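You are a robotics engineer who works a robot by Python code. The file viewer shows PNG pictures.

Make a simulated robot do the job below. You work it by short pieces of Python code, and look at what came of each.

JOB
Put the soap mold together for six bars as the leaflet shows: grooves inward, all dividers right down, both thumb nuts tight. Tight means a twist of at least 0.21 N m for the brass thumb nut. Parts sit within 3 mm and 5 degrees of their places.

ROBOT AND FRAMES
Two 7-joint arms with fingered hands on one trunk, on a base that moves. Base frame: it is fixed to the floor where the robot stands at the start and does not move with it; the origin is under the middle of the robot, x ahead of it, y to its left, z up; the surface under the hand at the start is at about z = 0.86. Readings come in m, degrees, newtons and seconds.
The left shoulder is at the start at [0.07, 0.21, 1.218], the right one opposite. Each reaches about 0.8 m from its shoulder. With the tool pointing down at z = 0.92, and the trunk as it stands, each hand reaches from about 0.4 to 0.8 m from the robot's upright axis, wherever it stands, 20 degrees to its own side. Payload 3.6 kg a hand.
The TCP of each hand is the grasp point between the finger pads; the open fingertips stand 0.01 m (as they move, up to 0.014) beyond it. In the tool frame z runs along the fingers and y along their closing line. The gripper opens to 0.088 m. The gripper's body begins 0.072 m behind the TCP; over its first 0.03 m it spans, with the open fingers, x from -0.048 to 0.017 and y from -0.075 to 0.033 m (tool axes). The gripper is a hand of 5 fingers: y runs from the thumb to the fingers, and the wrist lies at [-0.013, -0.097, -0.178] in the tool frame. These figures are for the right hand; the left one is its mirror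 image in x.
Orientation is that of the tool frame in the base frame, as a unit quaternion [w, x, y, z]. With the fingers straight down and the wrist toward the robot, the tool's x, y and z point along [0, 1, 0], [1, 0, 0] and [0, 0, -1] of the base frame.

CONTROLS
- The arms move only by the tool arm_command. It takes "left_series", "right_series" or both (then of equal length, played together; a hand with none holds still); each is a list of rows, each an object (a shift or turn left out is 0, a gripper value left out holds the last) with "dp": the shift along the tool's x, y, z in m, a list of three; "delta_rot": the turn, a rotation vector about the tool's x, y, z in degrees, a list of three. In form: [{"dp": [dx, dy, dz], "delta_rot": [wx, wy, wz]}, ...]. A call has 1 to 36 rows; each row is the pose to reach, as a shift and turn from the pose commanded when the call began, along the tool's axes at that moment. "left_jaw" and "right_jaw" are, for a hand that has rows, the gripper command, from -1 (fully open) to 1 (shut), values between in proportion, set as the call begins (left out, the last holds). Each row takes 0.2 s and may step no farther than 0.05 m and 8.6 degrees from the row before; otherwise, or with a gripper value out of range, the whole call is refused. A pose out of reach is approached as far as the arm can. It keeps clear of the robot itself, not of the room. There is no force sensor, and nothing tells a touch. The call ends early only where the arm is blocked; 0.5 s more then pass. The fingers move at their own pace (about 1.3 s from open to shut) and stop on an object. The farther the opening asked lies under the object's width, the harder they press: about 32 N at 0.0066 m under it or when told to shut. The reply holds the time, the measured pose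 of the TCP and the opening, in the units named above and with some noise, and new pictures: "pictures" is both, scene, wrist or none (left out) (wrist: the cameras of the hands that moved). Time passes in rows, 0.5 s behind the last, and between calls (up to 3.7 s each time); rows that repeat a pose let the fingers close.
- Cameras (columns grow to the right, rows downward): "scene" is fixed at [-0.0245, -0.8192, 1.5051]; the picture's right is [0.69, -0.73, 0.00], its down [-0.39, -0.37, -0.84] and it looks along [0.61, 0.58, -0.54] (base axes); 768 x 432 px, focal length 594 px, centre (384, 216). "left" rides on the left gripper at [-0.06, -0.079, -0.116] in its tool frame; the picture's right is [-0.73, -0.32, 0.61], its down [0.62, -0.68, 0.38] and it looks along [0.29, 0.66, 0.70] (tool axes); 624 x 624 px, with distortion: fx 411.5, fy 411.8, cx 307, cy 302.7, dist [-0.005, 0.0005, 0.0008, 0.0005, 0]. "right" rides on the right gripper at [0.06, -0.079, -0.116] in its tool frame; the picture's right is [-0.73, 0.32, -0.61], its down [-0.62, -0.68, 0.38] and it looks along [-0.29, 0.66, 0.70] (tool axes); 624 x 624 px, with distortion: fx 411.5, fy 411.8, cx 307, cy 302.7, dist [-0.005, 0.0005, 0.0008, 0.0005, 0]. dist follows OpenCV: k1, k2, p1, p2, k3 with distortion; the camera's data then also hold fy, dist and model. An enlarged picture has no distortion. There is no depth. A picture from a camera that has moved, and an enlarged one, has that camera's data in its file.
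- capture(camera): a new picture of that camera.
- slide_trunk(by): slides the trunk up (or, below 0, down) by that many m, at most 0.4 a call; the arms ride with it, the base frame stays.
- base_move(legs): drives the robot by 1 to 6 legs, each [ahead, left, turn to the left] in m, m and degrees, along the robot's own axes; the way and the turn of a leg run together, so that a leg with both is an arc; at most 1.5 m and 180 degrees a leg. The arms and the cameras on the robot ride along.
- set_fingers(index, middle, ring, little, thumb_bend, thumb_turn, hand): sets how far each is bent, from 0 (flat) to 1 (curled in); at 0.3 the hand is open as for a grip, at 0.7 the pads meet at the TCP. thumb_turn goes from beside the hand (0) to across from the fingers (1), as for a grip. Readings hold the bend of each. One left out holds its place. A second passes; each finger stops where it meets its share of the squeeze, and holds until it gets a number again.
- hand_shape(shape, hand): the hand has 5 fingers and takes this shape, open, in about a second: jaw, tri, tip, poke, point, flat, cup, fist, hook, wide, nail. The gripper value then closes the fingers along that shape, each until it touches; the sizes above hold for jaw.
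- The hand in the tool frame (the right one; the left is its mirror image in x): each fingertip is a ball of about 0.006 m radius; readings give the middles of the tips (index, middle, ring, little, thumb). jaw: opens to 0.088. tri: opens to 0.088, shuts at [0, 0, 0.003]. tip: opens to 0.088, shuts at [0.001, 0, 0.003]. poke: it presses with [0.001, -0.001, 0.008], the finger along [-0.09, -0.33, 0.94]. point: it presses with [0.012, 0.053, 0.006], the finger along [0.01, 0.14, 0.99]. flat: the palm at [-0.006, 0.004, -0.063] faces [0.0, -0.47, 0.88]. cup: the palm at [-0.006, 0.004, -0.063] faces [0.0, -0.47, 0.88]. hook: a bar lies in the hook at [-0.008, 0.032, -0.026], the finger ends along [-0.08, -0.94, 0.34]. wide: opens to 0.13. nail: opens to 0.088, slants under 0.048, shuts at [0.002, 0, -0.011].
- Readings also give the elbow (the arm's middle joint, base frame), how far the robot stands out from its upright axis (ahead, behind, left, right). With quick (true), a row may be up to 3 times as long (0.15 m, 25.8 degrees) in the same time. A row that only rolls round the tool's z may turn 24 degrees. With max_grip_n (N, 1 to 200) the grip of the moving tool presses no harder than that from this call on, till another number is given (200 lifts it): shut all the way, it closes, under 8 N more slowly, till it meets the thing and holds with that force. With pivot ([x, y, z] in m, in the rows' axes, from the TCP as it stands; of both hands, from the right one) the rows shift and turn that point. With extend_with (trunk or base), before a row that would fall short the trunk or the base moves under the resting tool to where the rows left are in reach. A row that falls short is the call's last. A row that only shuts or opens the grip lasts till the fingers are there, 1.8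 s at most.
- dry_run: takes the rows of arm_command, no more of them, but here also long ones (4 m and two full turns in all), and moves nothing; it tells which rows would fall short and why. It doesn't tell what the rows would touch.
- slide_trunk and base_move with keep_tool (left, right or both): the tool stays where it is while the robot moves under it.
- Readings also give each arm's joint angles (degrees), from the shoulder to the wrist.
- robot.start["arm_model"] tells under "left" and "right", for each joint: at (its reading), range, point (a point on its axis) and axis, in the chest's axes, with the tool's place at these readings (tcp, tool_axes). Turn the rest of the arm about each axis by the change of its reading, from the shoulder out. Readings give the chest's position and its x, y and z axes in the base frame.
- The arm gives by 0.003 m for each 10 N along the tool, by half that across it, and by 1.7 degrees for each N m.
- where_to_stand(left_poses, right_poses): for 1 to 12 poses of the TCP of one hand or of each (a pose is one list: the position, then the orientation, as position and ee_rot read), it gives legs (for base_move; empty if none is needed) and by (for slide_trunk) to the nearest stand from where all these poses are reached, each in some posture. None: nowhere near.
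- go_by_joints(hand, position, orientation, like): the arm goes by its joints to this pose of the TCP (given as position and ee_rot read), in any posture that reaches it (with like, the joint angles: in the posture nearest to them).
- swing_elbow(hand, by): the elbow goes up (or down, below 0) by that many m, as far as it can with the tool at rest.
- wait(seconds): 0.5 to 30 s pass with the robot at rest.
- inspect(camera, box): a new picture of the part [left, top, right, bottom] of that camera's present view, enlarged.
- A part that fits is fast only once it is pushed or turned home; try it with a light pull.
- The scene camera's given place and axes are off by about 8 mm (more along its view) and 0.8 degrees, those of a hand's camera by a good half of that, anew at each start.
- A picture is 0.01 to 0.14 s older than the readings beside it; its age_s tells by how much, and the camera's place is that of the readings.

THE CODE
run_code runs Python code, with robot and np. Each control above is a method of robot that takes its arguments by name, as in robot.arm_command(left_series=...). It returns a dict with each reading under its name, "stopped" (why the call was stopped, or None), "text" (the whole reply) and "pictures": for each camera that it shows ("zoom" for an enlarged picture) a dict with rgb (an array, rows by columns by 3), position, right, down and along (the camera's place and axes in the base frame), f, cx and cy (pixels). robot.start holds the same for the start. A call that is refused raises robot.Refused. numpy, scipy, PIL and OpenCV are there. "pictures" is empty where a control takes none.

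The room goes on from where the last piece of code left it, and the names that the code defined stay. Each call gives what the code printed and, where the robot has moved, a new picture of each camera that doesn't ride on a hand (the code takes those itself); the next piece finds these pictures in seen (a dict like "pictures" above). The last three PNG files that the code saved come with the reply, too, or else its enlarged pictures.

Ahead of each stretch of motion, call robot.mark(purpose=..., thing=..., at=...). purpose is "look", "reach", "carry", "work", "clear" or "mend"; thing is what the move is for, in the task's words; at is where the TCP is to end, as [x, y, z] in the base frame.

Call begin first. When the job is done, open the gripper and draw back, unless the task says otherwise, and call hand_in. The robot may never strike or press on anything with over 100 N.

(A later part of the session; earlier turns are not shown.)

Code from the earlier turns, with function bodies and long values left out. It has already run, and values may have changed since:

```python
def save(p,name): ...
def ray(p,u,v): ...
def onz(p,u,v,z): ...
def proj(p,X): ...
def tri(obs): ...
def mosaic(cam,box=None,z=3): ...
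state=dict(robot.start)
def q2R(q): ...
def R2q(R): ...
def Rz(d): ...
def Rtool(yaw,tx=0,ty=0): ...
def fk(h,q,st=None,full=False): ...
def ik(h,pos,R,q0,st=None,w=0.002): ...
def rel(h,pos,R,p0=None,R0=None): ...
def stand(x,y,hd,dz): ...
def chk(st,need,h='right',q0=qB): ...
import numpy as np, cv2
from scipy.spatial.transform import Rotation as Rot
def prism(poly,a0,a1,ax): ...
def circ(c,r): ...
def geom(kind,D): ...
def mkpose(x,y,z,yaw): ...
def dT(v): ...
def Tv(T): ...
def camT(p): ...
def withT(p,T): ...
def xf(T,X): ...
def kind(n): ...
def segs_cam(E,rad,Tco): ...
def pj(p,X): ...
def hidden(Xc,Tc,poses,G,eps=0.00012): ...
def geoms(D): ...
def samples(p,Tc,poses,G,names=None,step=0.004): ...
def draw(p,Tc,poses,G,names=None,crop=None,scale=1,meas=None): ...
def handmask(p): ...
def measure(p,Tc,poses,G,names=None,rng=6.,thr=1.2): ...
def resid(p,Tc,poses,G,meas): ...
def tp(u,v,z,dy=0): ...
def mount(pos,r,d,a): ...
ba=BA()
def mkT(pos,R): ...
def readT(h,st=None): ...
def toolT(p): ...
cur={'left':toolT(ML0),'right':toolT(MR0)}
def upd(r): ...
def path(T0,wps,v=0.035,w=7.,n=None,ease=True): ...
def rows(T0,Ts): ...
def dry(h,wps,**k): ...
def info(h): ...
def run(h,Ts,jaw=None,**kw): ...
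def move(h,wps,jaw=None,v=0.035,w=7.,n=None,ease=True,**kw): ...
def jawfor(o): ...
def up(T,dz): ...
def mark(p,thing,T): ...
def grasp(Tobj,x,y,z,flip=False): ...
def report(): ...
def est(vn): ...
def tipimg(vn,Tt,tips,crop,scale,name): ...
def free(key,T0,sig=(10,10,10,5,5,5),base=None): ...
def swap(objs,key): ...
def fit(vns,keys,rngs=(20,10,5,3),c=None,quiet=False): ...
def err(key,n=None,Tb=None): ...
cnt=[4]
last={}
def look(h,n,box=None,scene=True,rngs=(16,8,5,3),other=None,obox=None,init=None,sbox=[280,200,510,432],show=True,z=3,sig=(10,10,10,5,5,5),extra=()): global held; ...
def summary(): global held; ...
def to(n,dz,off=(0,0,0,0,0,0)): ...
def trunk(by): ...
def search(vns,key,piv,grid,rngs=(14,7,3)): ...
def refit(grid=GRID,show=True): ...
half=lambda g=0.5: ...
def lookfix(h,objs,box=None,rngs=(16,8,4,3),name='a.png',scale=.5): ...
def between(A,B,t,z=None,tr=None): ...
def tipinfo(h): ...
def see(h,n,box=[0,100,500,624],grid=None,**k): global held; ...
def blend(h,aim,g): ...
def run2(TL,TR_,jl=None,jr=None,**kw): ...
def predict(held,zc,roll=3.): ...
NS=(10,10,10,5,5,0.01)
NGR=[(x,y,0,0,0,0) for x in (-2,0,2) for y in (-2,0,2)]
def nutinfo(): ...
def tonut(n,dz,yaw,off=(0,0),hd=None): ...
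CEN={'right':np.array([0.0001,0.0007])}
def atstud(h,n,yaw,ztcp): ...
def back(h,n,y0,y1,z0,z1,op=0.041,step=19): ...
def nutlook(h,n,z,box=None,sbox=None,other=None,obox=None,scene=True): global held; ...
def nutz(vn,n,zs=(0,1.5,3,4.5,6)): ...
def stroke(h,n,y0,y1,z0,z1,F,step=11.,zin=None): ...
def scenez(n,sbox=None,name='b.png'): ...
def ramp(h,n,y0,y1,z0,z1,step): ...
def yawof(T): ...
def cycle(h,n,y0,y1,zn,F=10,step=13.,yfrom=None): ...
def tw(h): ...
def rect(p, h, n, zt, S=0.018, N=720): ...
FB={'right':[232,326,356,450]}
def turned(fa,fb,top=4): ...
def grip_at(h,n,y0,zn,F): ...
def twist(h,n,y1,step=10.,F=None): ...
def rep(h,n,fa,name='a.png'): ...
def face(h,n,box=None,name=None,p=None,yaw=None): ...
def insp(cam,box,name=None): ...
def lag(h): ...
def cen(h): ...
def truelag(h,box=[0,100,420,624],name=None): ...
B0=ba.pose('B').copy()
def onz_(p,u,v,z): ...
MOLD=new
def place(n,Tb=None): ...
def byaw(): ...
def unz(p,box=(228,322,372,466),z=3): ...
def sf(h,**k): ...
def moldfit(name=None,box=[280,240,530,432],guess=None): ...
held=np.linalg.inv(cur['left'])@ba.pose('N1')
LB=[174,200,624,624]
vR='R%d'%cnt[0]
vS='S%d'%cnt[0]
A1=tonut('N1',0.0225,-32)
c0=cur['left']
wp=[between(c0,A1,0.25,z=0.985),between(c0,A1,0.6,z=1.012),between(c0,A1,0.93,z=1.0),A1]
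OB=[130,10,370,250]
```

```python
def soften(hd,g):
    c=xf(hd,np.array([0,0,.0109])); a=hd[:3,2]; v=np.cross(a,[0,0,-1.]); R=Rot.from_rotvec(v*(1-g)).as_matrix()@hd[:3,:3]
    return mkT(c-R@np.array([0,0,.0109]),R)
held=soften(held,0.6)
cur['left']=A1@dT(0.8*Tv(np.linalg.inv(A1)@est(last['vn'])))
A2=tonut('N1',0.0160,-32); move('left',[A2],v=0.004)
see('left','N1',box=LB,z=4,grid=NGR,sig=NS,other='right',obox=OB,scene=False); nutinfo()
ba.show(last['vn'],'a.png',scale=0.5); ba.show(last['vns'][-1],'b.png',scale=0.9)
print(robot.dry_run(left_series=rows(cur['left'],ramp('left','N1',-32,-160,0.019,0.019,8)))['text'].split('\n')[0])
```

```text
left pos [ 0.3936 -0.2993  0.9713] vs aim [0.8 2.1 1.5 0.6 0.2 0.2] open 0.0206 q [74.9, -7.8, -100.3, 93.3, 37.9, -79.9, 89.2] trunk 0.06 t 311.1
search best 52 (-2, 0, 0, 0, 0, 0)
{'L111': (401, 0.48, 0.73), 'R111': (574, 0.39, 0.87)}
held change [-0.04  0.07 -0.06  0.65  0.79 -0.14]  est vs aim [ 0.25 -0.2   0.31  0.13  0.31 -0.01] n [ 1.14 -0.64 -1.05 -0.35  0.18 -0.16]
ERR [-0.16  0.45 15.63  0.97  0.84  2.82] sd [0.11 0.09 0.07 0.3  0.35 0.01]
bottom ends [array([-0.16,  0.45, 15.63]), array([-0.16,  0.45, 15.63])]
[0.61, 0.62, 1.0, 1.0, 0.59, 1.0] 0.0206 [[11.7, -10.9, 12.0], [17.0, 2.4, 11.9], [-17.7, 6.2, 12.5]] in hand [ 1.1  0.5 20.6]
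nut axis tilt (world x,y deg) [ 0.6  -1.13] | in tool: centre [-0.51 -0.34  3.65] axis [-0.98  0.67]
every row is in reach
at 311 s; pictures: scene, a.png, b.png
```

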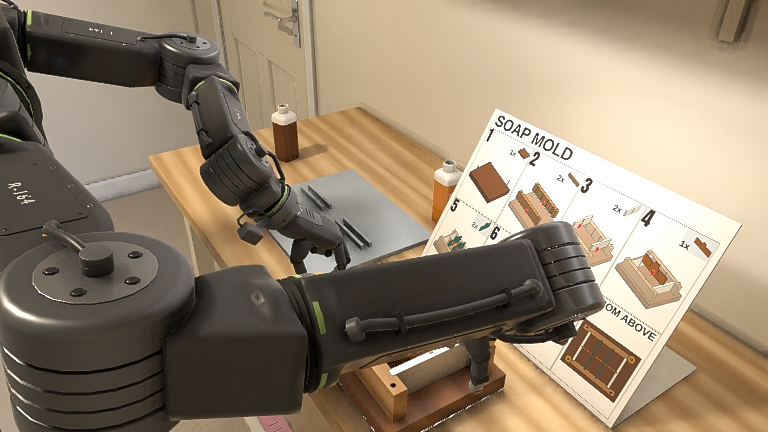

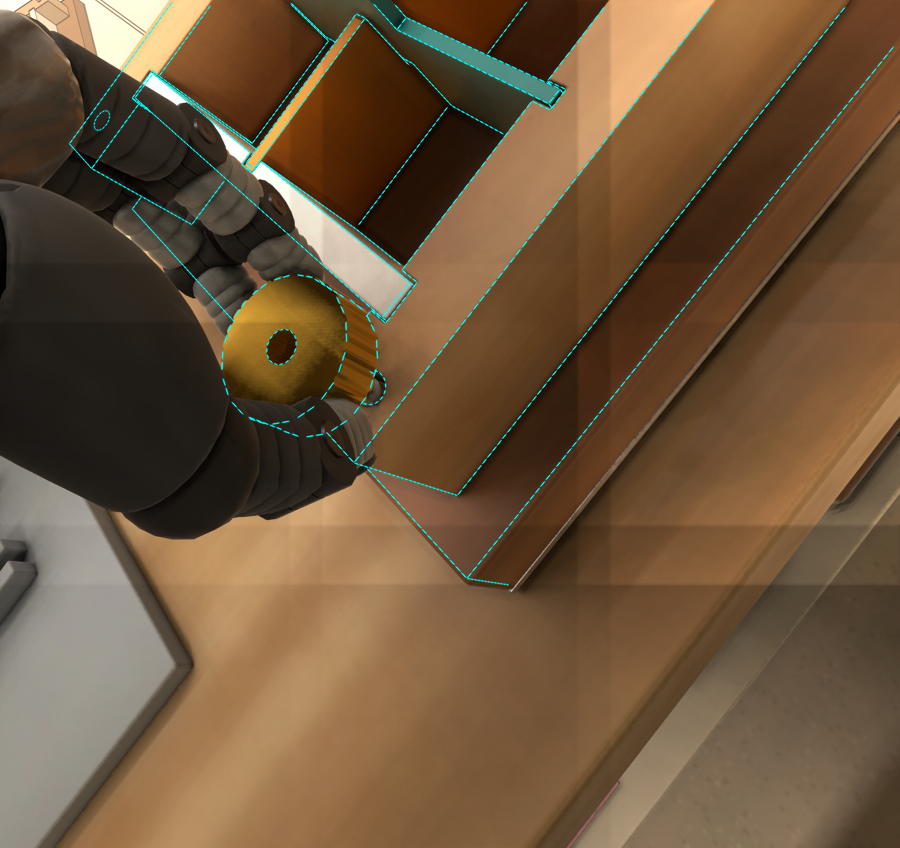

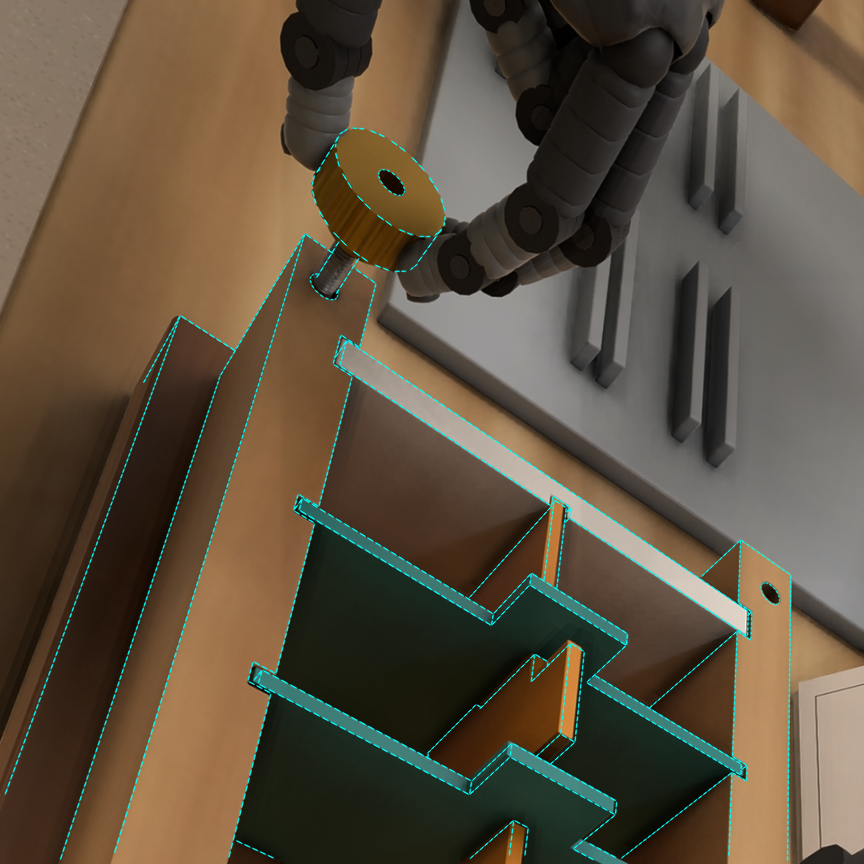

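```python
held=soften(held,0.7)
cur['left']=A2@dT(0.6*Tv(np.linalg.inv(A2)@est(last['vn'])))
A3=tonut('N1',0.0052,-32); move('left',[A3],v=0.003)
see('left','N1',box=LB,z=4,grid=[(0,0,dz,0,0,0) for dz in (-1,0,1,2,4)],sig=NS,other='right',obox=OB,scene=False); nutinfo()
ba.show(last['vn'],'a.png',scale=0.5); ba.show(last['vns'][-1],'b.png',scale=0.9)
```

```text
left pos [ 0.3931 -0.2992  0.9609] vs aim [ 0.6  1.8  1.2  0.3 -0.2  0.3] open 0.0205 q [71.1, -7.2, -99.4, 93.2, 33.2, -80.6, 88.2] trunk 0.06 t 312.5
search best 48 (0, 0, -1, 0, 0, 0)
{'L112': (371, 0.62, 0.64), 'R112': (562, 0.38, 0.87)}
held change [-0.03  0.54  0.38  0.49  0.45 -0.05]  est vs aim [ 0.09 -0.36  0.61 -0.2   0.02  0.07] n [ 1.03 -1.1  -0.48 -0.45  0.07 -0.05]
ERR [-0.32  0.72  4.96  0.44  0.26  2.69] sd [0.11 0.09 0.07 0.3  0.38 0.01]
bottom ends [array([-0.32,  0.72,  4.96]), array([-0.32,  0.72,  4.96])]
[0.62, 0.61, 1.0, 1.0, 0.6, 1.0] 0.0205 [[11.7, -11.3, 11.8], [16.9, 2.0, 11.6], [-17.2, 7.9, 12.0]] in hand [ 1.2  0.9 20.5]
nut axis tilt (world x,y deg) [ 0.16 -0.49] | in tool: centre [-0.07 -0.44  3.27] axis [-0.99  1.06]
at 312 s; pictures: scene, a.png, b.png
```

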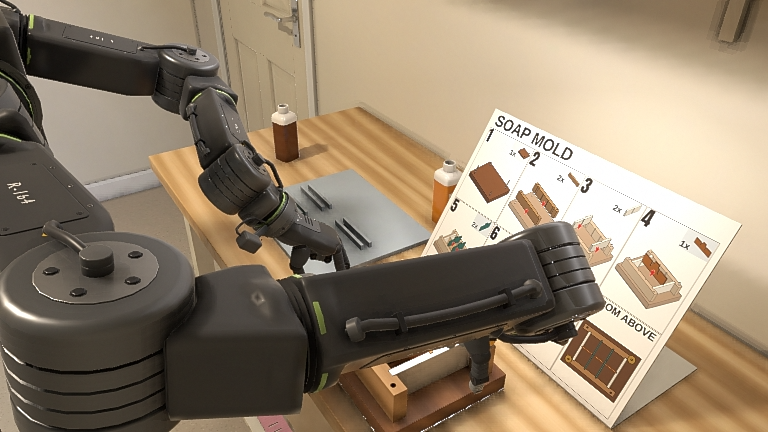

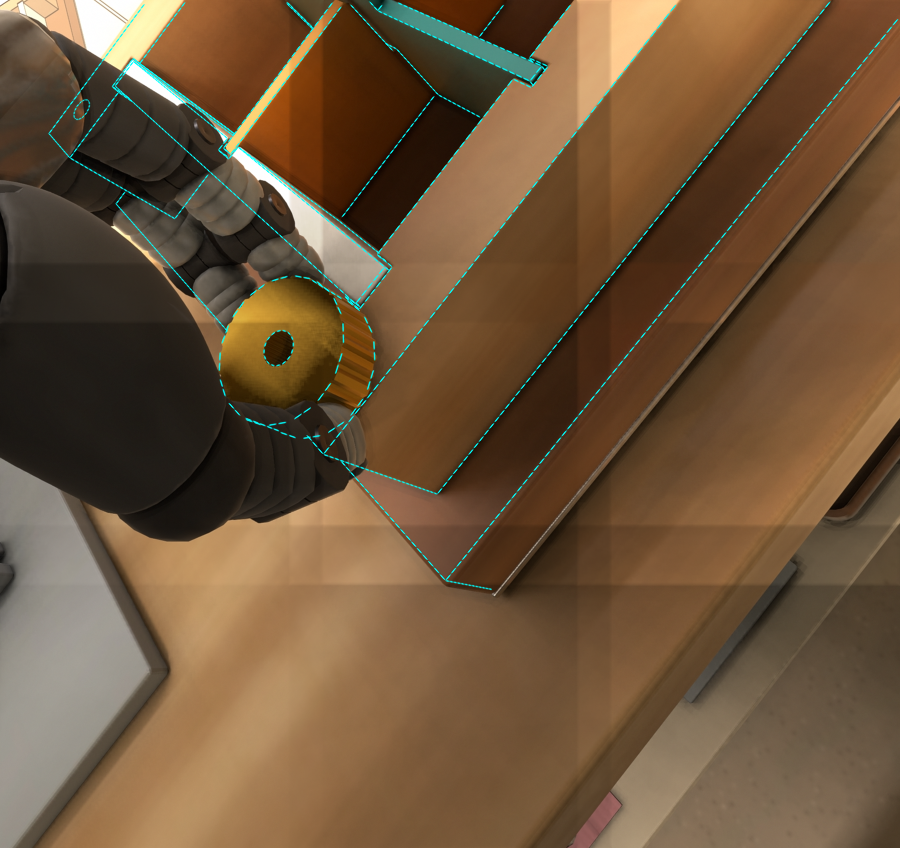

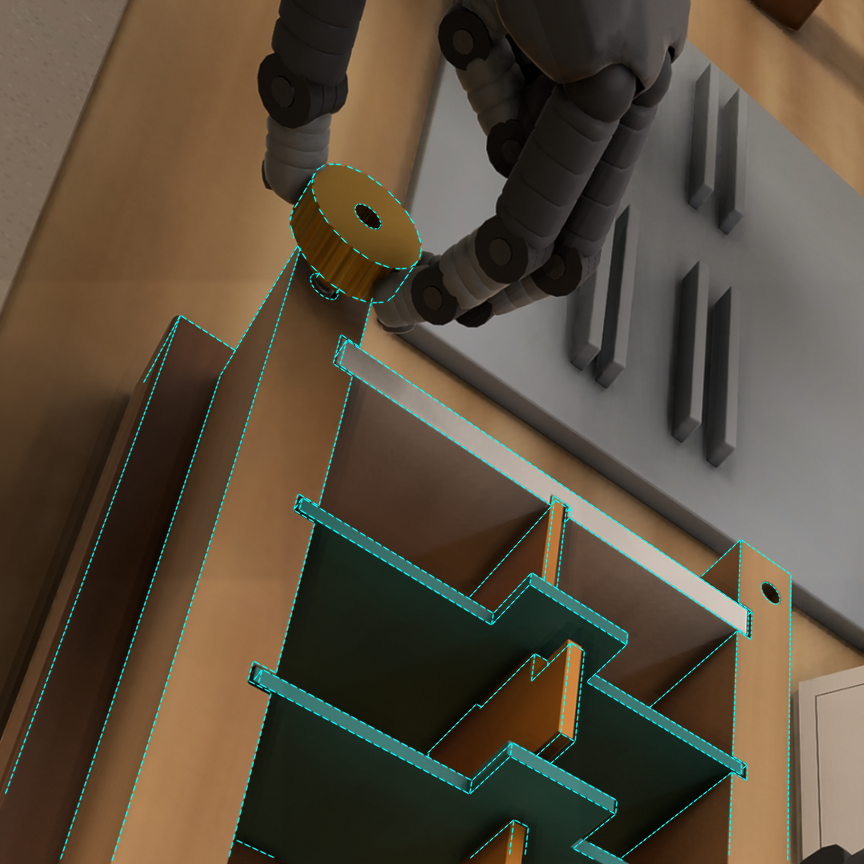

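```python
held=soften(held,0.6)
cur['left']=A3@dT(0.6*Tv(np.linalg.inv(A3)@est(last['vn'])))
k=17; t=np.arange(1,k+1)/k; t=0.7*t+0.3*(0.5-0.5*np.cos(np.pi*t))
Ts=[tonut('N1',0.0050-0.0012*min(1,s*5)-0.0006*s,-32-120*s,off=(-0.1,0.3)) for s in t]
mark('work','near-left thumb nut',Ts[-1])
run('left',Ts); A4=Ts[-1]
see('left','N1',box=LB,z=4,grid=[(0,0,dz,0,0,0) for dz in (-1,0,1,2)],sig=NS,other='right',obox=OB,scene=False); nutinfo(); print(tw('left'))
ba.show(last['vn'],'a.png',scale=0.5); ba.show(last['vns'][-1],'b.png',scale=0.9)
```

```text
left pos [ 0.3899 -0.3001  0.959 ] vs aim [ 0.7  0.8  0.7 -0.7 -0.5  0.3] open 0.0209 q [70.6, -13.6, -89.1, 51.0, 110.2, -75.2, -81.8] trunk 0.06 t 316.4
search best 45 [-2.3907 -1.3778  2.386   0.9663  1.2143 -0.004 ]
{'L113': (213, 0.63, 0.69), 'R113': (553, 0.38, 0.86)}
held change [-2.62 -1.21  2.4   0.88  0.83  0.01]  est vs aim [ 1.49  1.67  2.17 -0.8  -0.22 -0.3 ] n [ 0.44  0.48  2.05 -0.09  0.22 -0.47]
ERR [  -0.49    0.85    3.41    0.41   -0.3  -116.92] sd [0.1  0.11 0.06 0.38 0.3  0.01]
bottom ends [array([-0.49,  0.85,  3.41]), array([-0.49,  0.85,  3.41])]
[0.61, 0.62, 1.0, 1.0, 0.58, 1.0] 0.0209 [[14.2, -10.0, 9.6], [19.4, 3.3, 9.4], [-14.3, 7.8, 9.9]] in hand [ 1.4  1.5 20.6]
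nut axis tilt (world x,y deg) [-0.4   0.13] | in tool: centre [-2.25 -2.24  0.87] axis [-1.12  1.72]
1.0
at 316 s; pictures: scene, a.png, b.png
```

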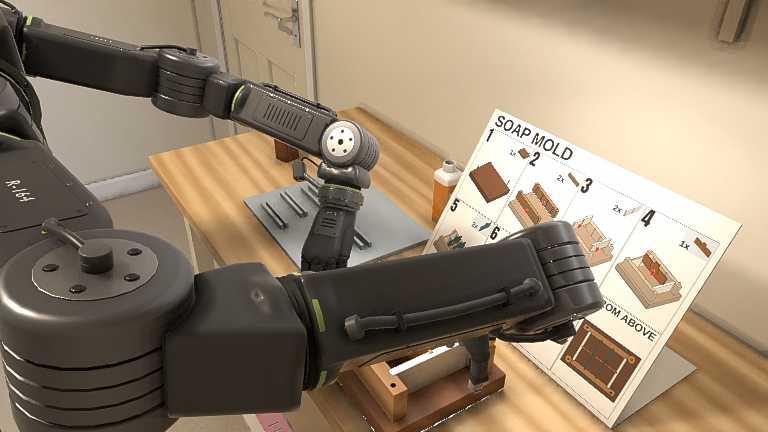

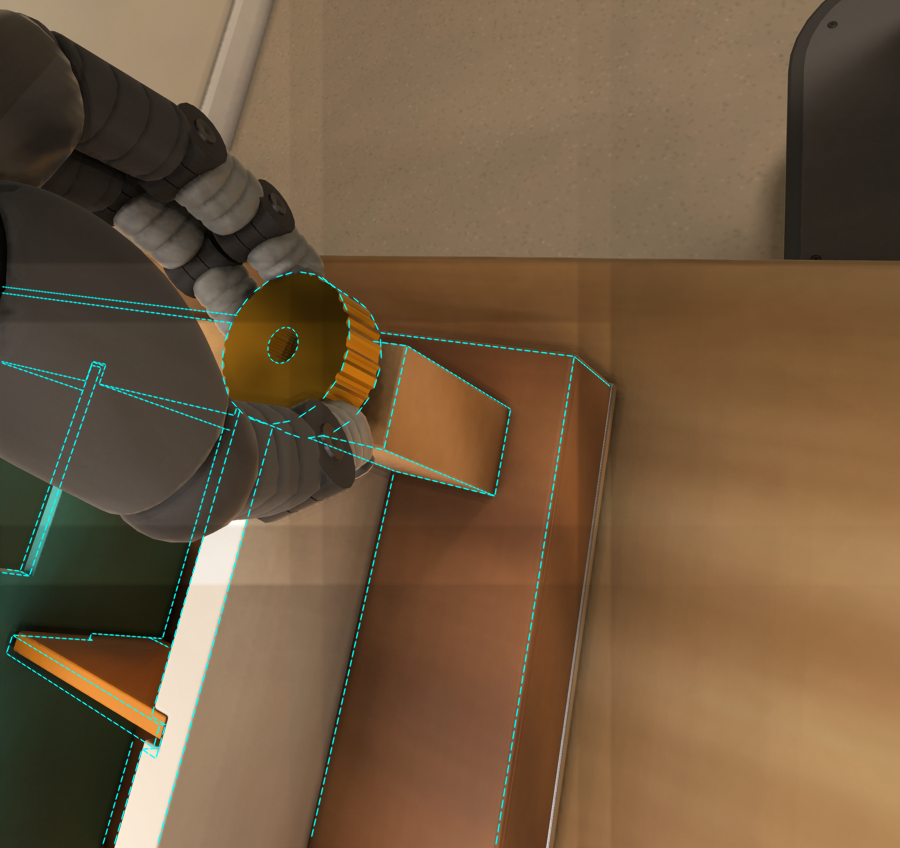

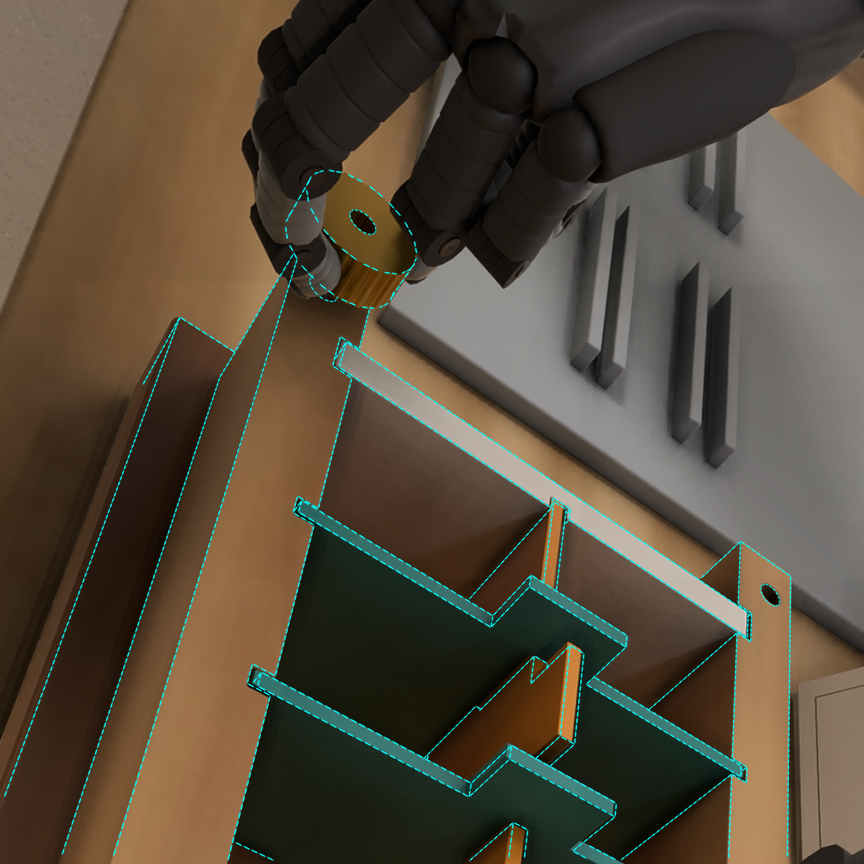

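```python
cur['left']=A4.copy(); zn=3.41
_pl=place
OFF1=np.array([-0.4e-3,0.75e-3,0])
def place(n,Tb=None):
    T=_pl(n,Tb)
    if n=='N1': T=T.copy(); T[:3,3]+=T[:3,:3]@OFF1
    return T
CEN['left']=[-0.0002,-0.0003]
print(state["left joints allow a turn about the tool's z of"])
for y in (-10,-18,-25,-32):
    print(y,robot.dry_run(left_series=rows(cur['left'],ramp('left','N1',-152,y,0.017,0.017,8)))['text'].split('\n')[0][:250])
for y in (-160,-166,-172):
    print(y,robot.dry_run(left_series=rows(cur['left'],ramp('left','N1',-152,y,0.017,0.017,8)))['text'].split('\n')[0][:250])
print(Tv(np.linalg.inv(cur['left'])@atstud('left','N1',-152,0.017)).round(2))
FB['left']=[250,320,394,464]
h0=face('left','N1',name='a.png'); print(h0['tip'],h0['r'],h0['n'])
```

```text
[10.0, -150.0]
-10 every row is in reach
-18 every row is in reach
-25 every row is in reach
-32 every row is in reach
-160 every row is in reach
-166 every row is in reach
-172 every row is in reach
[-0.41 -0.26  0.38  0.64  0.59 -0.  ]
None 14.069421692347193 489
at 316 s; pictures: scene, a.png
```

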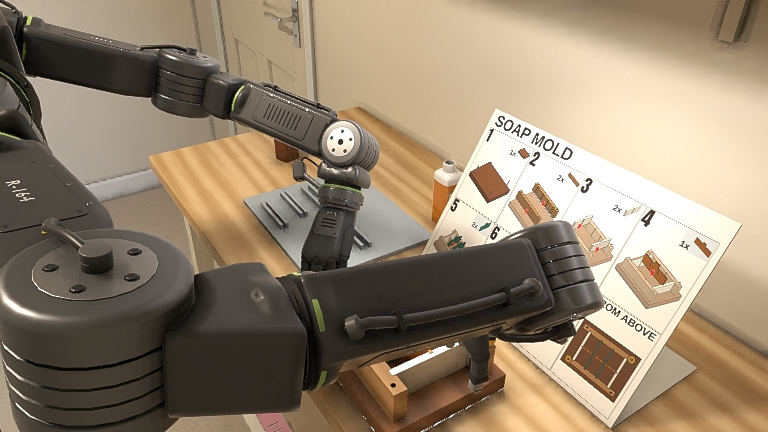

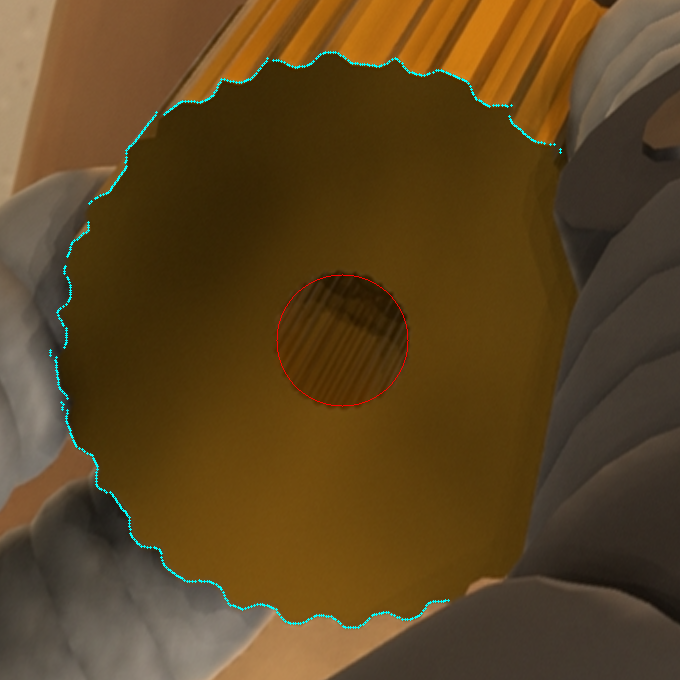

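```python
def witz(n='N1',name=None,zs=None):
    cnt[0]+=1; vn='R%d'%cnt[0]; ba.add(vn,mosaic('right',OB,4),MOLD); fit([vn],['n:'+vn],(14,7,4),quiet=True)
    z=nutz(vn,n,zs=zs or (0,1.5,3,4.5)); ba.views[vn]['objs']=MOLD+[n+'@z'+vn]
    if name: ba.show(vn,name,scale=0.9)
    return float(z)
def cyc(h,n,y0,y1,zn,F=10,step=13.):
    yc=yawof(cur[h]); zc=cur[h][2,3]-place(n)[2,3]; z0=zn*1e-3+0.0140; z1=z0-abs(y1-y0)/360*1e-3
    run(h,[cur[h],atstud(h,n,yc,zc)]+ramp(h,n,yc,y0,zc,z0,19.5),jaw=jawfor(0.041))
    run(h,[cur[h]]*3+ramp(h,n,y0,y1,z0,z1,step),jaw=1,max_grip_n=F)
print(witz(),yawof(cur['left']))
mark('work','near-left thumb nut',atstud('left','N1',-164,0.0165))
cyc('left','N1',-22,-164,zn); zn=witz(name='b.png'); h1=rep('left','N1',h0,'a.png'); print('z',zn,cen('left'))
```

```text
3.49 -151.99670455767932
left pos [ 0.3922 -0.2988  0.9581] vs aim [-0.1  1.5  1.7  0.4 -0.3  0. ] open 0.0403 q [79.4, -12.7, -107.2, 89.9, 42.2, -81.3, 103.6] trunk 0.06 t 320.0
left pos [ 0.3911 -0.2994  0.9572] vs aim [ 1.  -0.5  2.2 -0.8 -0.1  0.1] open 0.0196 q [73.4, -19.4, -94.7, 41.2, 117.1, -80.9, -96.6] trunk 0.06 t 324.0
hand cw 11.8 nut cw [(136.4, 0.74), (100.5, 0.65), (172.8, 0.59), (64.4, 0.58)] tip None r 13.9 n 441 tw 4.1 [[-0.0063, 0.0148, 0.0032], [0.0068, 0.015, 0.003]] [-0.0021, -0.018, 0.0019]
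z 3.14 (array([ 0.5, -1. ]), 17.2)
at 324 s; pictures: scene, b.png, a.png
```

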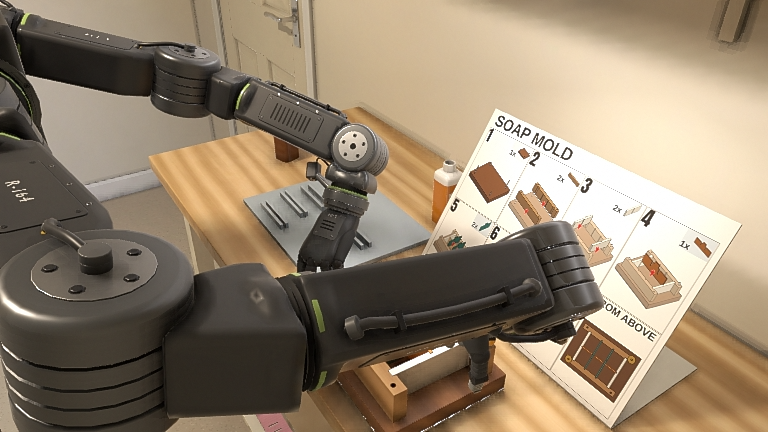

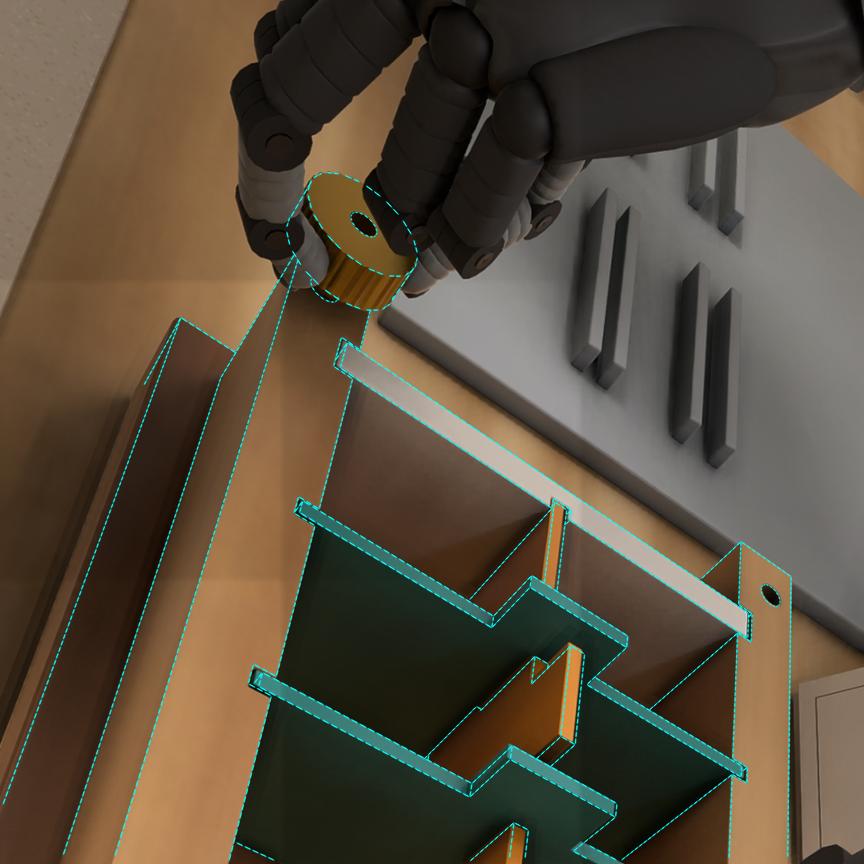

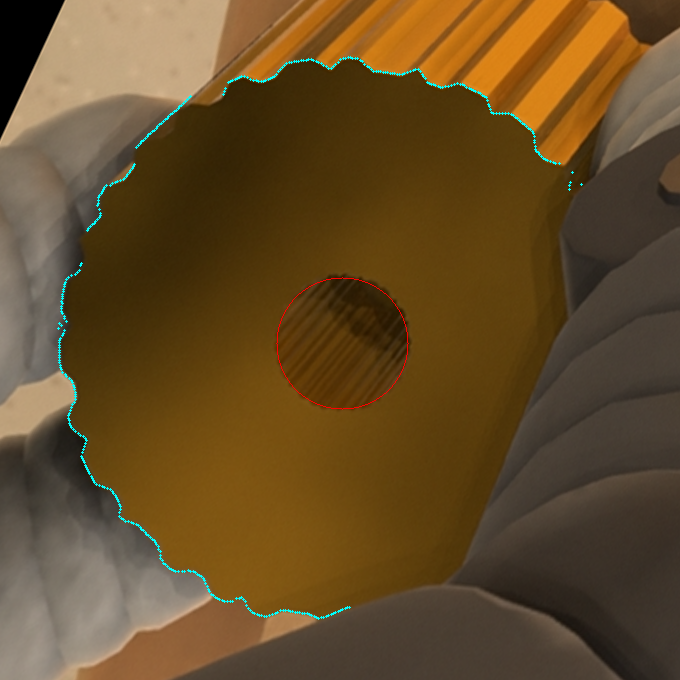

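```python
def cyc(h,n,y0,y1,zn,F=10,step=13.,dz=0.0148):
    yc=yawof(cur[h]); zc=cur[h][2,3]-place(n)[2,3]; z0=zn*1e-3+dz; z1=z0-abs(y1-y0)/360*1e-3
    r=run(h,[cur[h],atstud(h,n,yc,zc)]+ramp(h,n,yc,y0,zc,z0,19.5),jaw=jawfor(0.041))
    assert not r.get('stopped')
    r=run(h,[cur[h]]*3+ramp(h,n,y0,y1,z0,z1,step),jaw=1,max_grip_n=F)
    assert not r.get('stopped')
hp=h1; HS=[h0,h1]
for i in range(4):
    mark('work','near-left thumb nut',atstud('left','N1',-163,zn*1e-3+0.0144))
    cyc('left','N1',-23,-163,zn); z2=witz(name='b.png'); hp=rep('left','N1',hp,'a.png'); HS.append(hp); print('z',z2,cen('left'))
    ok=0.15<zn-z2<0.65; zn=z2
    if not ok: break
```

```text
left pos [ 0.3923 -0.298   0.9589] vs aim [ 0.7  1.2  1.4  0.3 -0.2  0.1] open 0.0409 q [78.9, -12.0, -106.8, 90.3, 41.5, -81.0, 102.2] trunk 0.062 t 327.6
left pos [ 0.3907 -0.2996  0.9584] vs aim [ 1.1 -0.1  1.5 -0.8 -0.3  0. ] open 0.019 q [72.6, -18.1, -92.7, 43.5, 114.8, -80.7, -94.2] trunk 0.062 t 331.6
hand cw -1.1 nut cw [(139.4, 0.73), (319.4, 0.61), (174.5, 0.58), (234.9, 0.58)] tip None r 13.9 n 437 tw 5.6 [[-0.0072, 0.0147, 0.0046], [0.0077, 0.0149, 0.0029]] [-0.0029, -0.0174, 0.0031]
z 2.72 (array([ 0.5, -0.6]), 17.1)
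left pos [ 0.3914 -0.2983  0.9579] vs aim [ 0.1  0.5  2.   0.4 -0.2  0. ] open 0.0408 q [78.8, -12.0, -106.5, 90.5, 41.6, -81.4, 102.1] trunk 0.06 t 335.3
left pos [ 0.3921 -0.2994  0.957 ] vs aim [ 1.3 -1.5  2.5 -0.7  0.1 -0.1] open 0.0199 q [72.9, -18.8, -94.0, 42.2, 115.9, -80.3, -95.2] trunk 0.062 t 339.6
hand cw 0.1 nut cw [(134.4, 0.69), (242.0, 0.68), (206.1, 0.65), (170.5, 0.65)] tip None r 13.89 n 481 tw 0.4 [[-0.0072, 0.017, 0.0037], [0.0072, 0.0144, 0.0029]] [-0.0002, -0.0168, 0.0034]
z 2.32 (array([-2.8,  0.3]), 17.3)
left pos [ 0.3921 -0.2984  0.9602] vs aim [ 0.3  1.2 -0.7  0.3 -0.2  0. ] open 0.0405 q [78.5, -12.2, -106.6, 90.1, 41.2, -81.4, 102.3] trunk 0.061 t 343.4
left pos [ 0.3914 -0.2987  0.957 ] vs aim [ 0.5 -1.   2.1 -0.5  0.1  0. ] open 0.021 q [72.8, -18.1, -93.8, 43.6, 115.5, -79.9, -94.9] trunk 0.064 t 347.4
hand cw 0.1 nut cw [(138.0, 0.82), (162.0, 0.64), (197.6, 0.58), (113.7, 0.55)] tip None r 13.86 n 442 tw 3.5 [[-0.0067, 0.0153, 0.0035], [0.0084, 0.0162, 0.0028]] [-0.0012, -0.0179, 0.0024]
z 1.97 (array([ 1.8, -0.3]), 17.8)
left pos [ 0.3924 -0.2986  0.9581] vs aim [ 0.2  1.6  1.   0.3 -0.2 -0.2] open 0.0411 q [78.2, -11.9, -106.4, 90.4, 40.9, -81.6, 102.0] trunk 0.06 t 351.1
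left pos [ 0.3916 -0.299   0.9555] vs aim [ 0.8 -1.1  3.2 -0.8 -0.3  0.1] open 0.0202 q [72.5, -18.8, -93.6, 41.9, 115.6, -80.6, -95.4] trunk 0.064 t 355.1
hand cw 0.0 nut cw [(133.6, 0.63), (169.6, 0.63), (181.5, 0.62), (193.5, 0.61)] tip None r 13.77 n 474 tw 0.4 [[-0.0068, 0.0156, 0.0043], [0.0071, 0.0149, 0.0031]] [-0.0001, -0.0174, 0.0025]
z 1.6 (array([-0.6, -0.3]), 17.1)
at 355 s; pictures: scene, b.png, a.png
```

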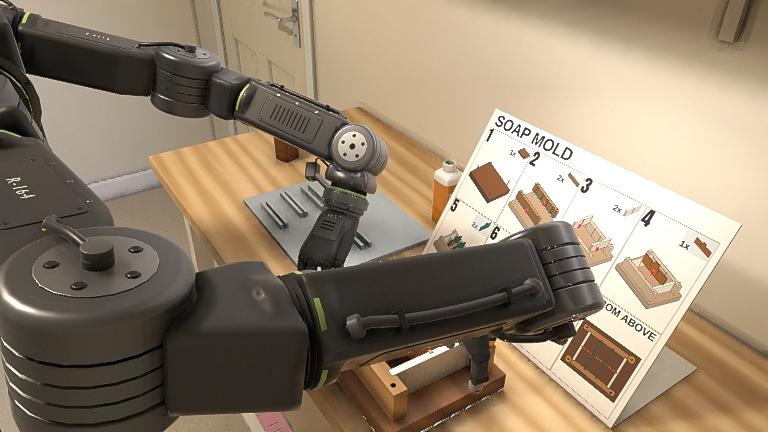

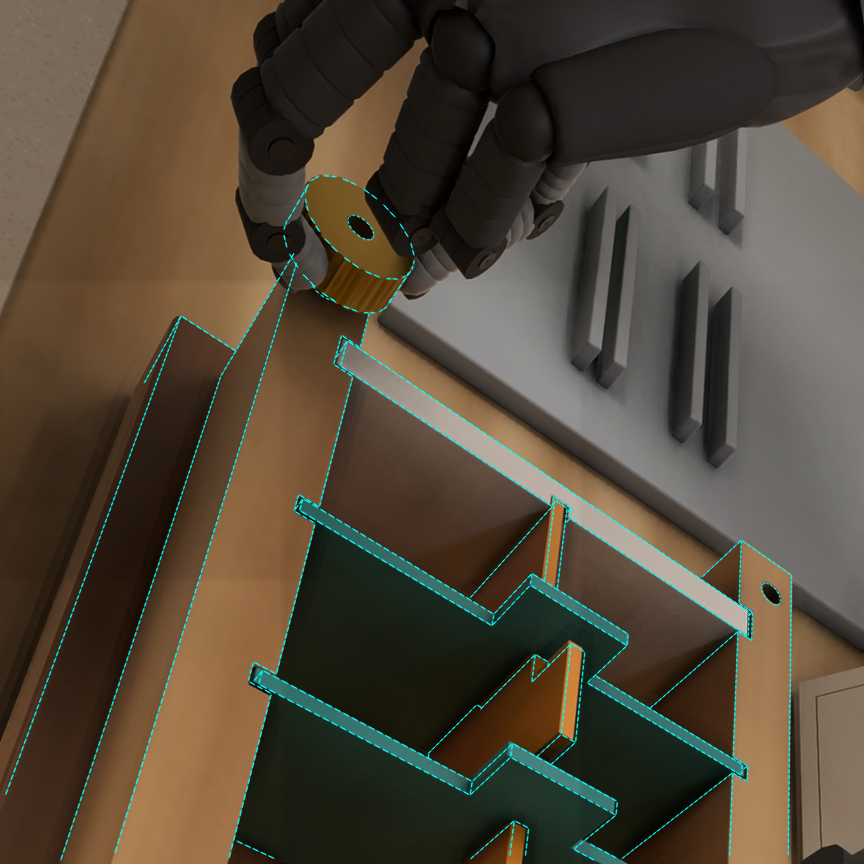

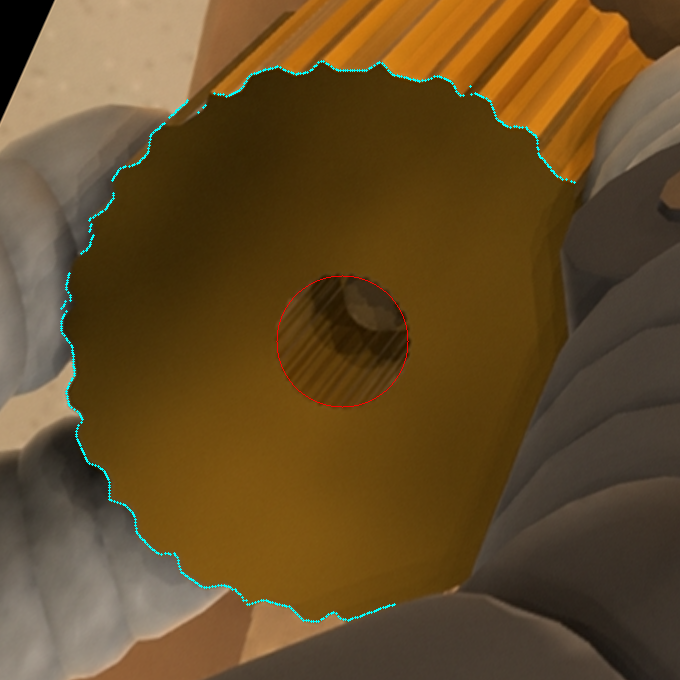

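```python
for i in range(3):
    mark('work','near-left thumb nut',atstud('left','N1',-163,zn*1e-3+0.015))
    cyc('left','N1',-23,-163,zn,dz=0.0154); z2=witz(name='b.png'); hp=rep('left','N1',hp,'a.png'); HS.append(hp); print('z',z2,cen('left'))
    ok=0.15<zn-z2<0.65; zn=z2
    if not ok: break
```

```text
left pos [ 0.3924 -0.2987  0.9567] vs aim [ 0.1  1.6  2.7  0.4 -0.2  0.3] open 0.0401 q [78.8, -12.0, -106.8, 90.2, 41.3, -80.9, 102.0] trunk 0.06 t 358.7
left pos [ 0.3901 -0.2999  0.9569] vs aim [ 1.2  0.6  2.1 -0.7  0.1 -0.2] open 0.0194 q [72.4, -17.7, -93.0, 44.4, 114.6, -79.9, -94.0] trunk 0.062 t 362.8
hand cw -0.3 nut cw [(143.6, 0.78), (179.1, 0.61), (107.5, 0.58), (-0.7, 0.57)] tip None r 13.71 n 475 tw -2.2 [[-0.0082, 0.013, 0.0042], [0.0066, 0.0157, 0.0034]] [0.0005, -0.0199, 0.0018]
z 1.19 (array([ 2.2, -1.9]), 18.1)
left pos [ 0.3925 -0.2988  0.9559] vs aim [ 0.1  1.7  3.1  0.2 -0.3  0.3] open 0.0411 q [78.7, -12.1, -106.9, 90.3, 41.2, -80.9, 102.2] trunk 0.062 t 366.4
left pos [ 0.3909 -0.2991  0.9568] vs aim [ 0.7 -0.4  1.8 -0.7 -0.2  0.1] open 0.0196 q [72.6, -18.5, -93.0, 42.8, 115.0, -80.9, -94.8] trunk 0.062 t 370.5
hand cw 0.3 nut cw [(130.5, 0.68), (189.8, 0.64), (10.4, 0.6), (225.8, 0.57)] tip 2.837 r 13.73 n 464 tw 0.3 [[-0.008, 0.0146, 0.0031], [0.0061, 0.015, 0.0029]] [-0.0011, -0.018, 0.0017]
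z 0.86 (array([-0.5, -0.8]), 17.2)
left pos [ 0.3912 -0.2984  0.9572] vs aim [-0.1  0.4  1.4  0.3 -0.3  0.1] open 0.0418 q [79.0, -12.0, -106.7, 90.6, 41.6, -81.1, 102.4] trunk 0.059 t 374.1
left pos [ 0.3917 -0.2994  0.9568] vs aim [ 1.2 -1.1  1.4 -0.8 -0.3  0. ] open 0.0208 q [72.6, -18.4, -93.1, 42.7, 115.2, -80.7, -94.9] trunk 0.062 t 378.6
hand cw -0.2 nut cw [(140.9, 0.69), (199.9, 0.56), (248.2, 0.56), (320.4, 0.56)] tip 1.074 r 13.67 n 477 tw 0.7 [[-0.008, 0.0153, 0.0032], [0.0068, 0.0157, 0.0032]] [-0.001, -0.017, 0.0014]
z 0.46 (array([-0.2,  0.1]), 17.1)
at 379 s; pictures: scene, b.png, a.png
```

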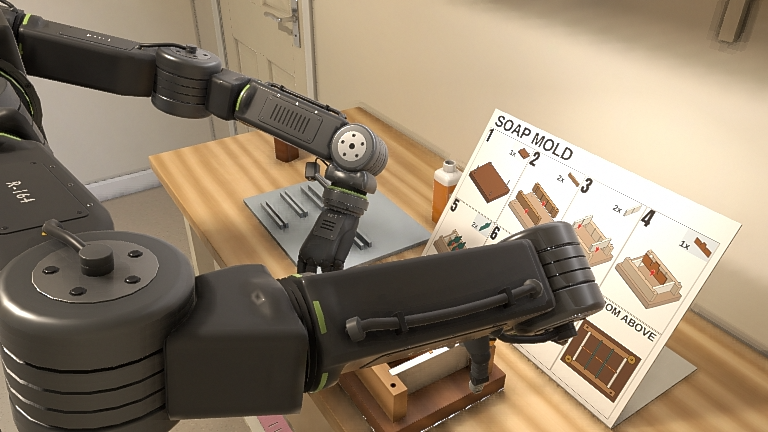

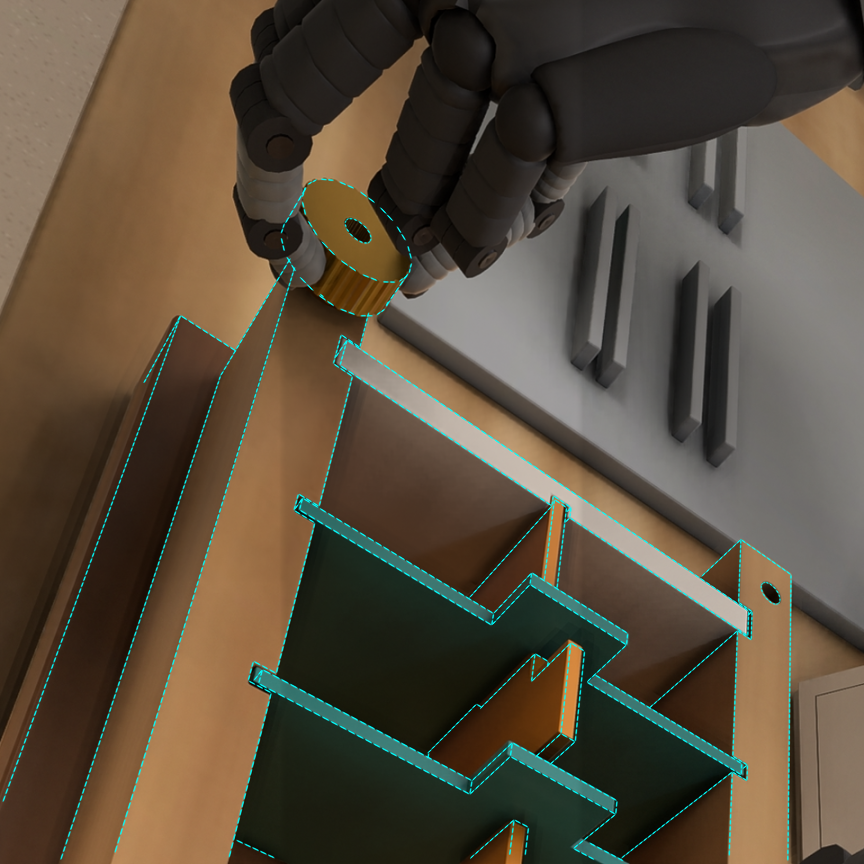

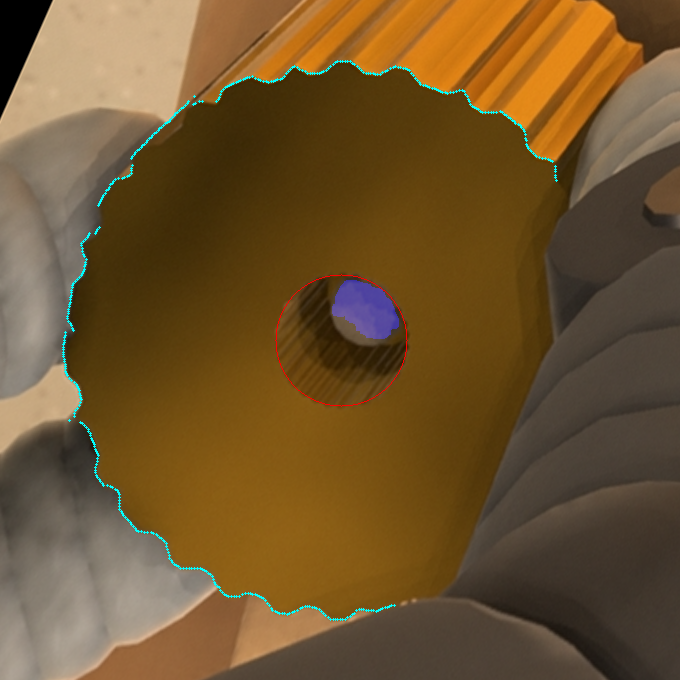

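```python
def gripL(y0,zn,F,dz=0.0154):
    h,n='left','N1'; yc=yawof(cur[h]); zc=cur[h][2,3]-place(n)[2,3]; z0=zn*1e-3+dz
    r=run(h,[cur[h],atstud(h,n,yc,zc)]+ramp(h,n,yc,y0,zc,z0,19.5),jaw=jawfor(0.041)); assert not r.get('stopped')
    return z0
mark('work','near-left thumb nut',atstud('left','N1',-163,0.0155))
z0=gripL(-23,zn,10)
run('left',[cur['left']]*3+ramp('left','N1',-23,-103,z0,z0-0.0002,13),jaw=1,max_grip_n=10)
z2=witz(name='b.png'); h9=rep('left','N1',hp,'a.png'); print('z',z2,cen('left'))
```

```text
left pos [ 0.3927 -0.2964  0.957 ] vs aim [ 2.4  1.   1.2  0.3 -0.2  0.1] open 0.0411 q [78.4, -11.8, -106.8, 90.4, 41.0, -81.2, 102.2] trunk 0.062 t 382.2
left pos [ 0.3925 -0.2994  0.9553] vs aim [ 2.   0.4  2.7 -0.3 -0.7 -0. ] open 0.0212 q [74.4, 1.1, -98.5, 83.8, 80.7, -42.8, -8.4] trunk 0.062 t 385.7
hand cw -60.0 nut cw [(113.9, 0.72), (196.6, 0.65), (160.2, 0.59), (77.2, 0.56)] tip 0.212 r 13.84 n 290 tw -0.3 [[-0.0077, 0.0164, 0.0033], [0.0077, 0.0153, 0.0027]] [0.0002, -0.0187, 0.0026]
z 0.05 (array([-1.2, -0.6]), 18.2)
at 386 s; pictures: scene, b.png, a.png
```

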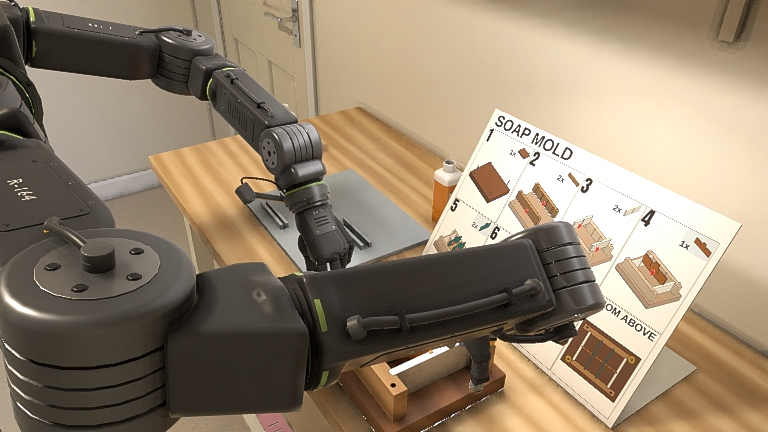

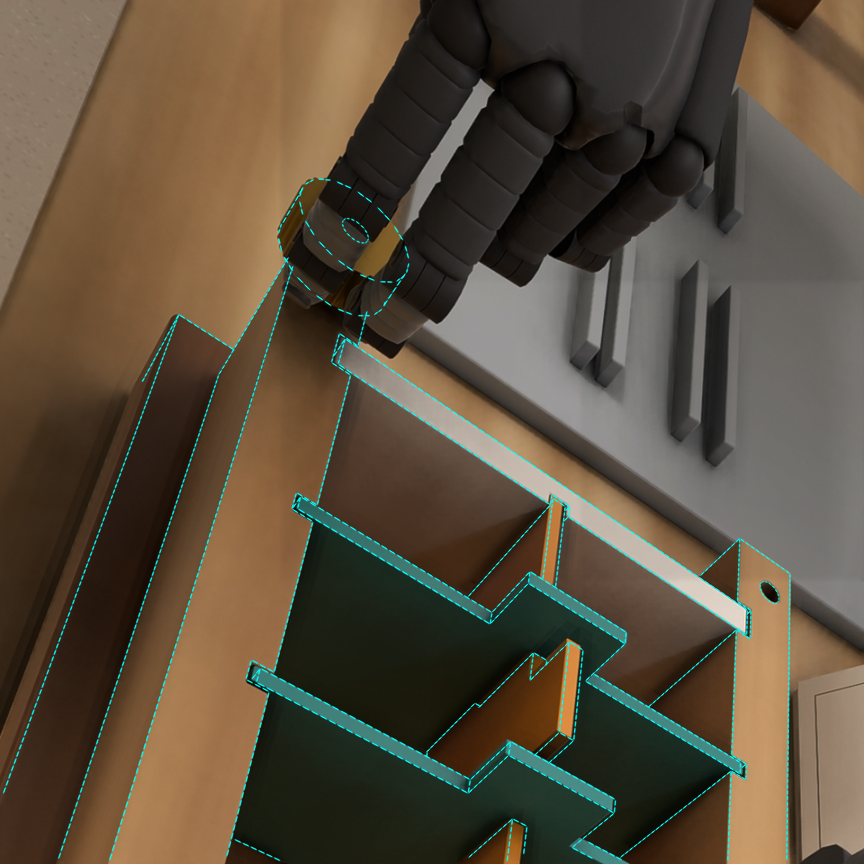

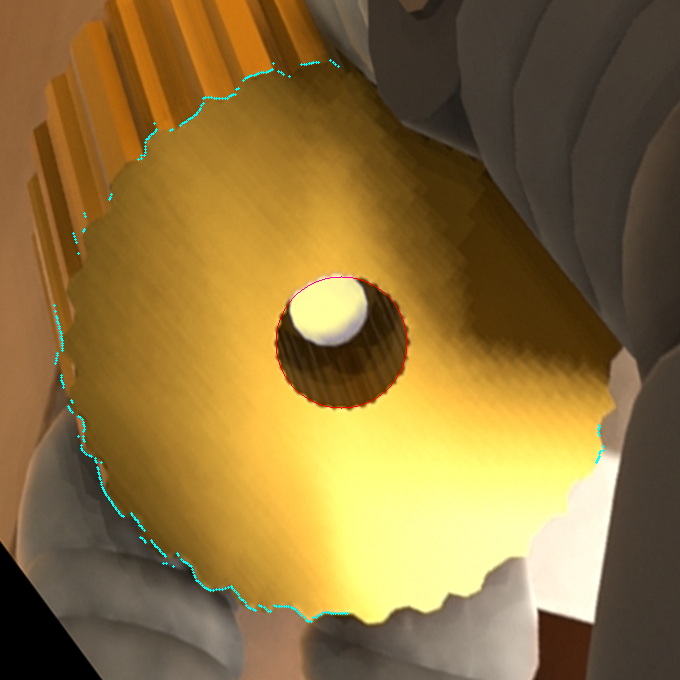

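```python
twist('left','N1',-163,step=11); z2=witz(name='b.png'); h10=rep('left','N1',hp,'a.png'); print('z',z2,cen('left'),truelag('left',[174,150,624,624]))
```

```text
left pos [ 0.3923 -0.2999  0.9558] vs aim [ 1.9 -1.5  2.1 -0.8  0.1  0. ] open 0.0211 q [71.2, -18.1, -90.5, 43.5, 111.8, -81.3, -94.3] trunk 0.062 t 387.4
hand cw 0.1 nut cw [(133.6, 0.82), (253.4, 0.64), (170.2, 0.63), (217.5, 0.58)] tip 0.047 r 13.75 n 490 tw 3.2 [[-0.0064, 0.0159, 0.0028], [0.0071, 0.0136, 0.003]] [-0.0015, -0.0179, 0.0022]
z 0.1 (array([-2.3, -0.8]), 17.2) [ 1.16 -0.18  0.51 -0.81  0.1  -0.16]
at 387 s; pictures: scene, b.png, a.png
```

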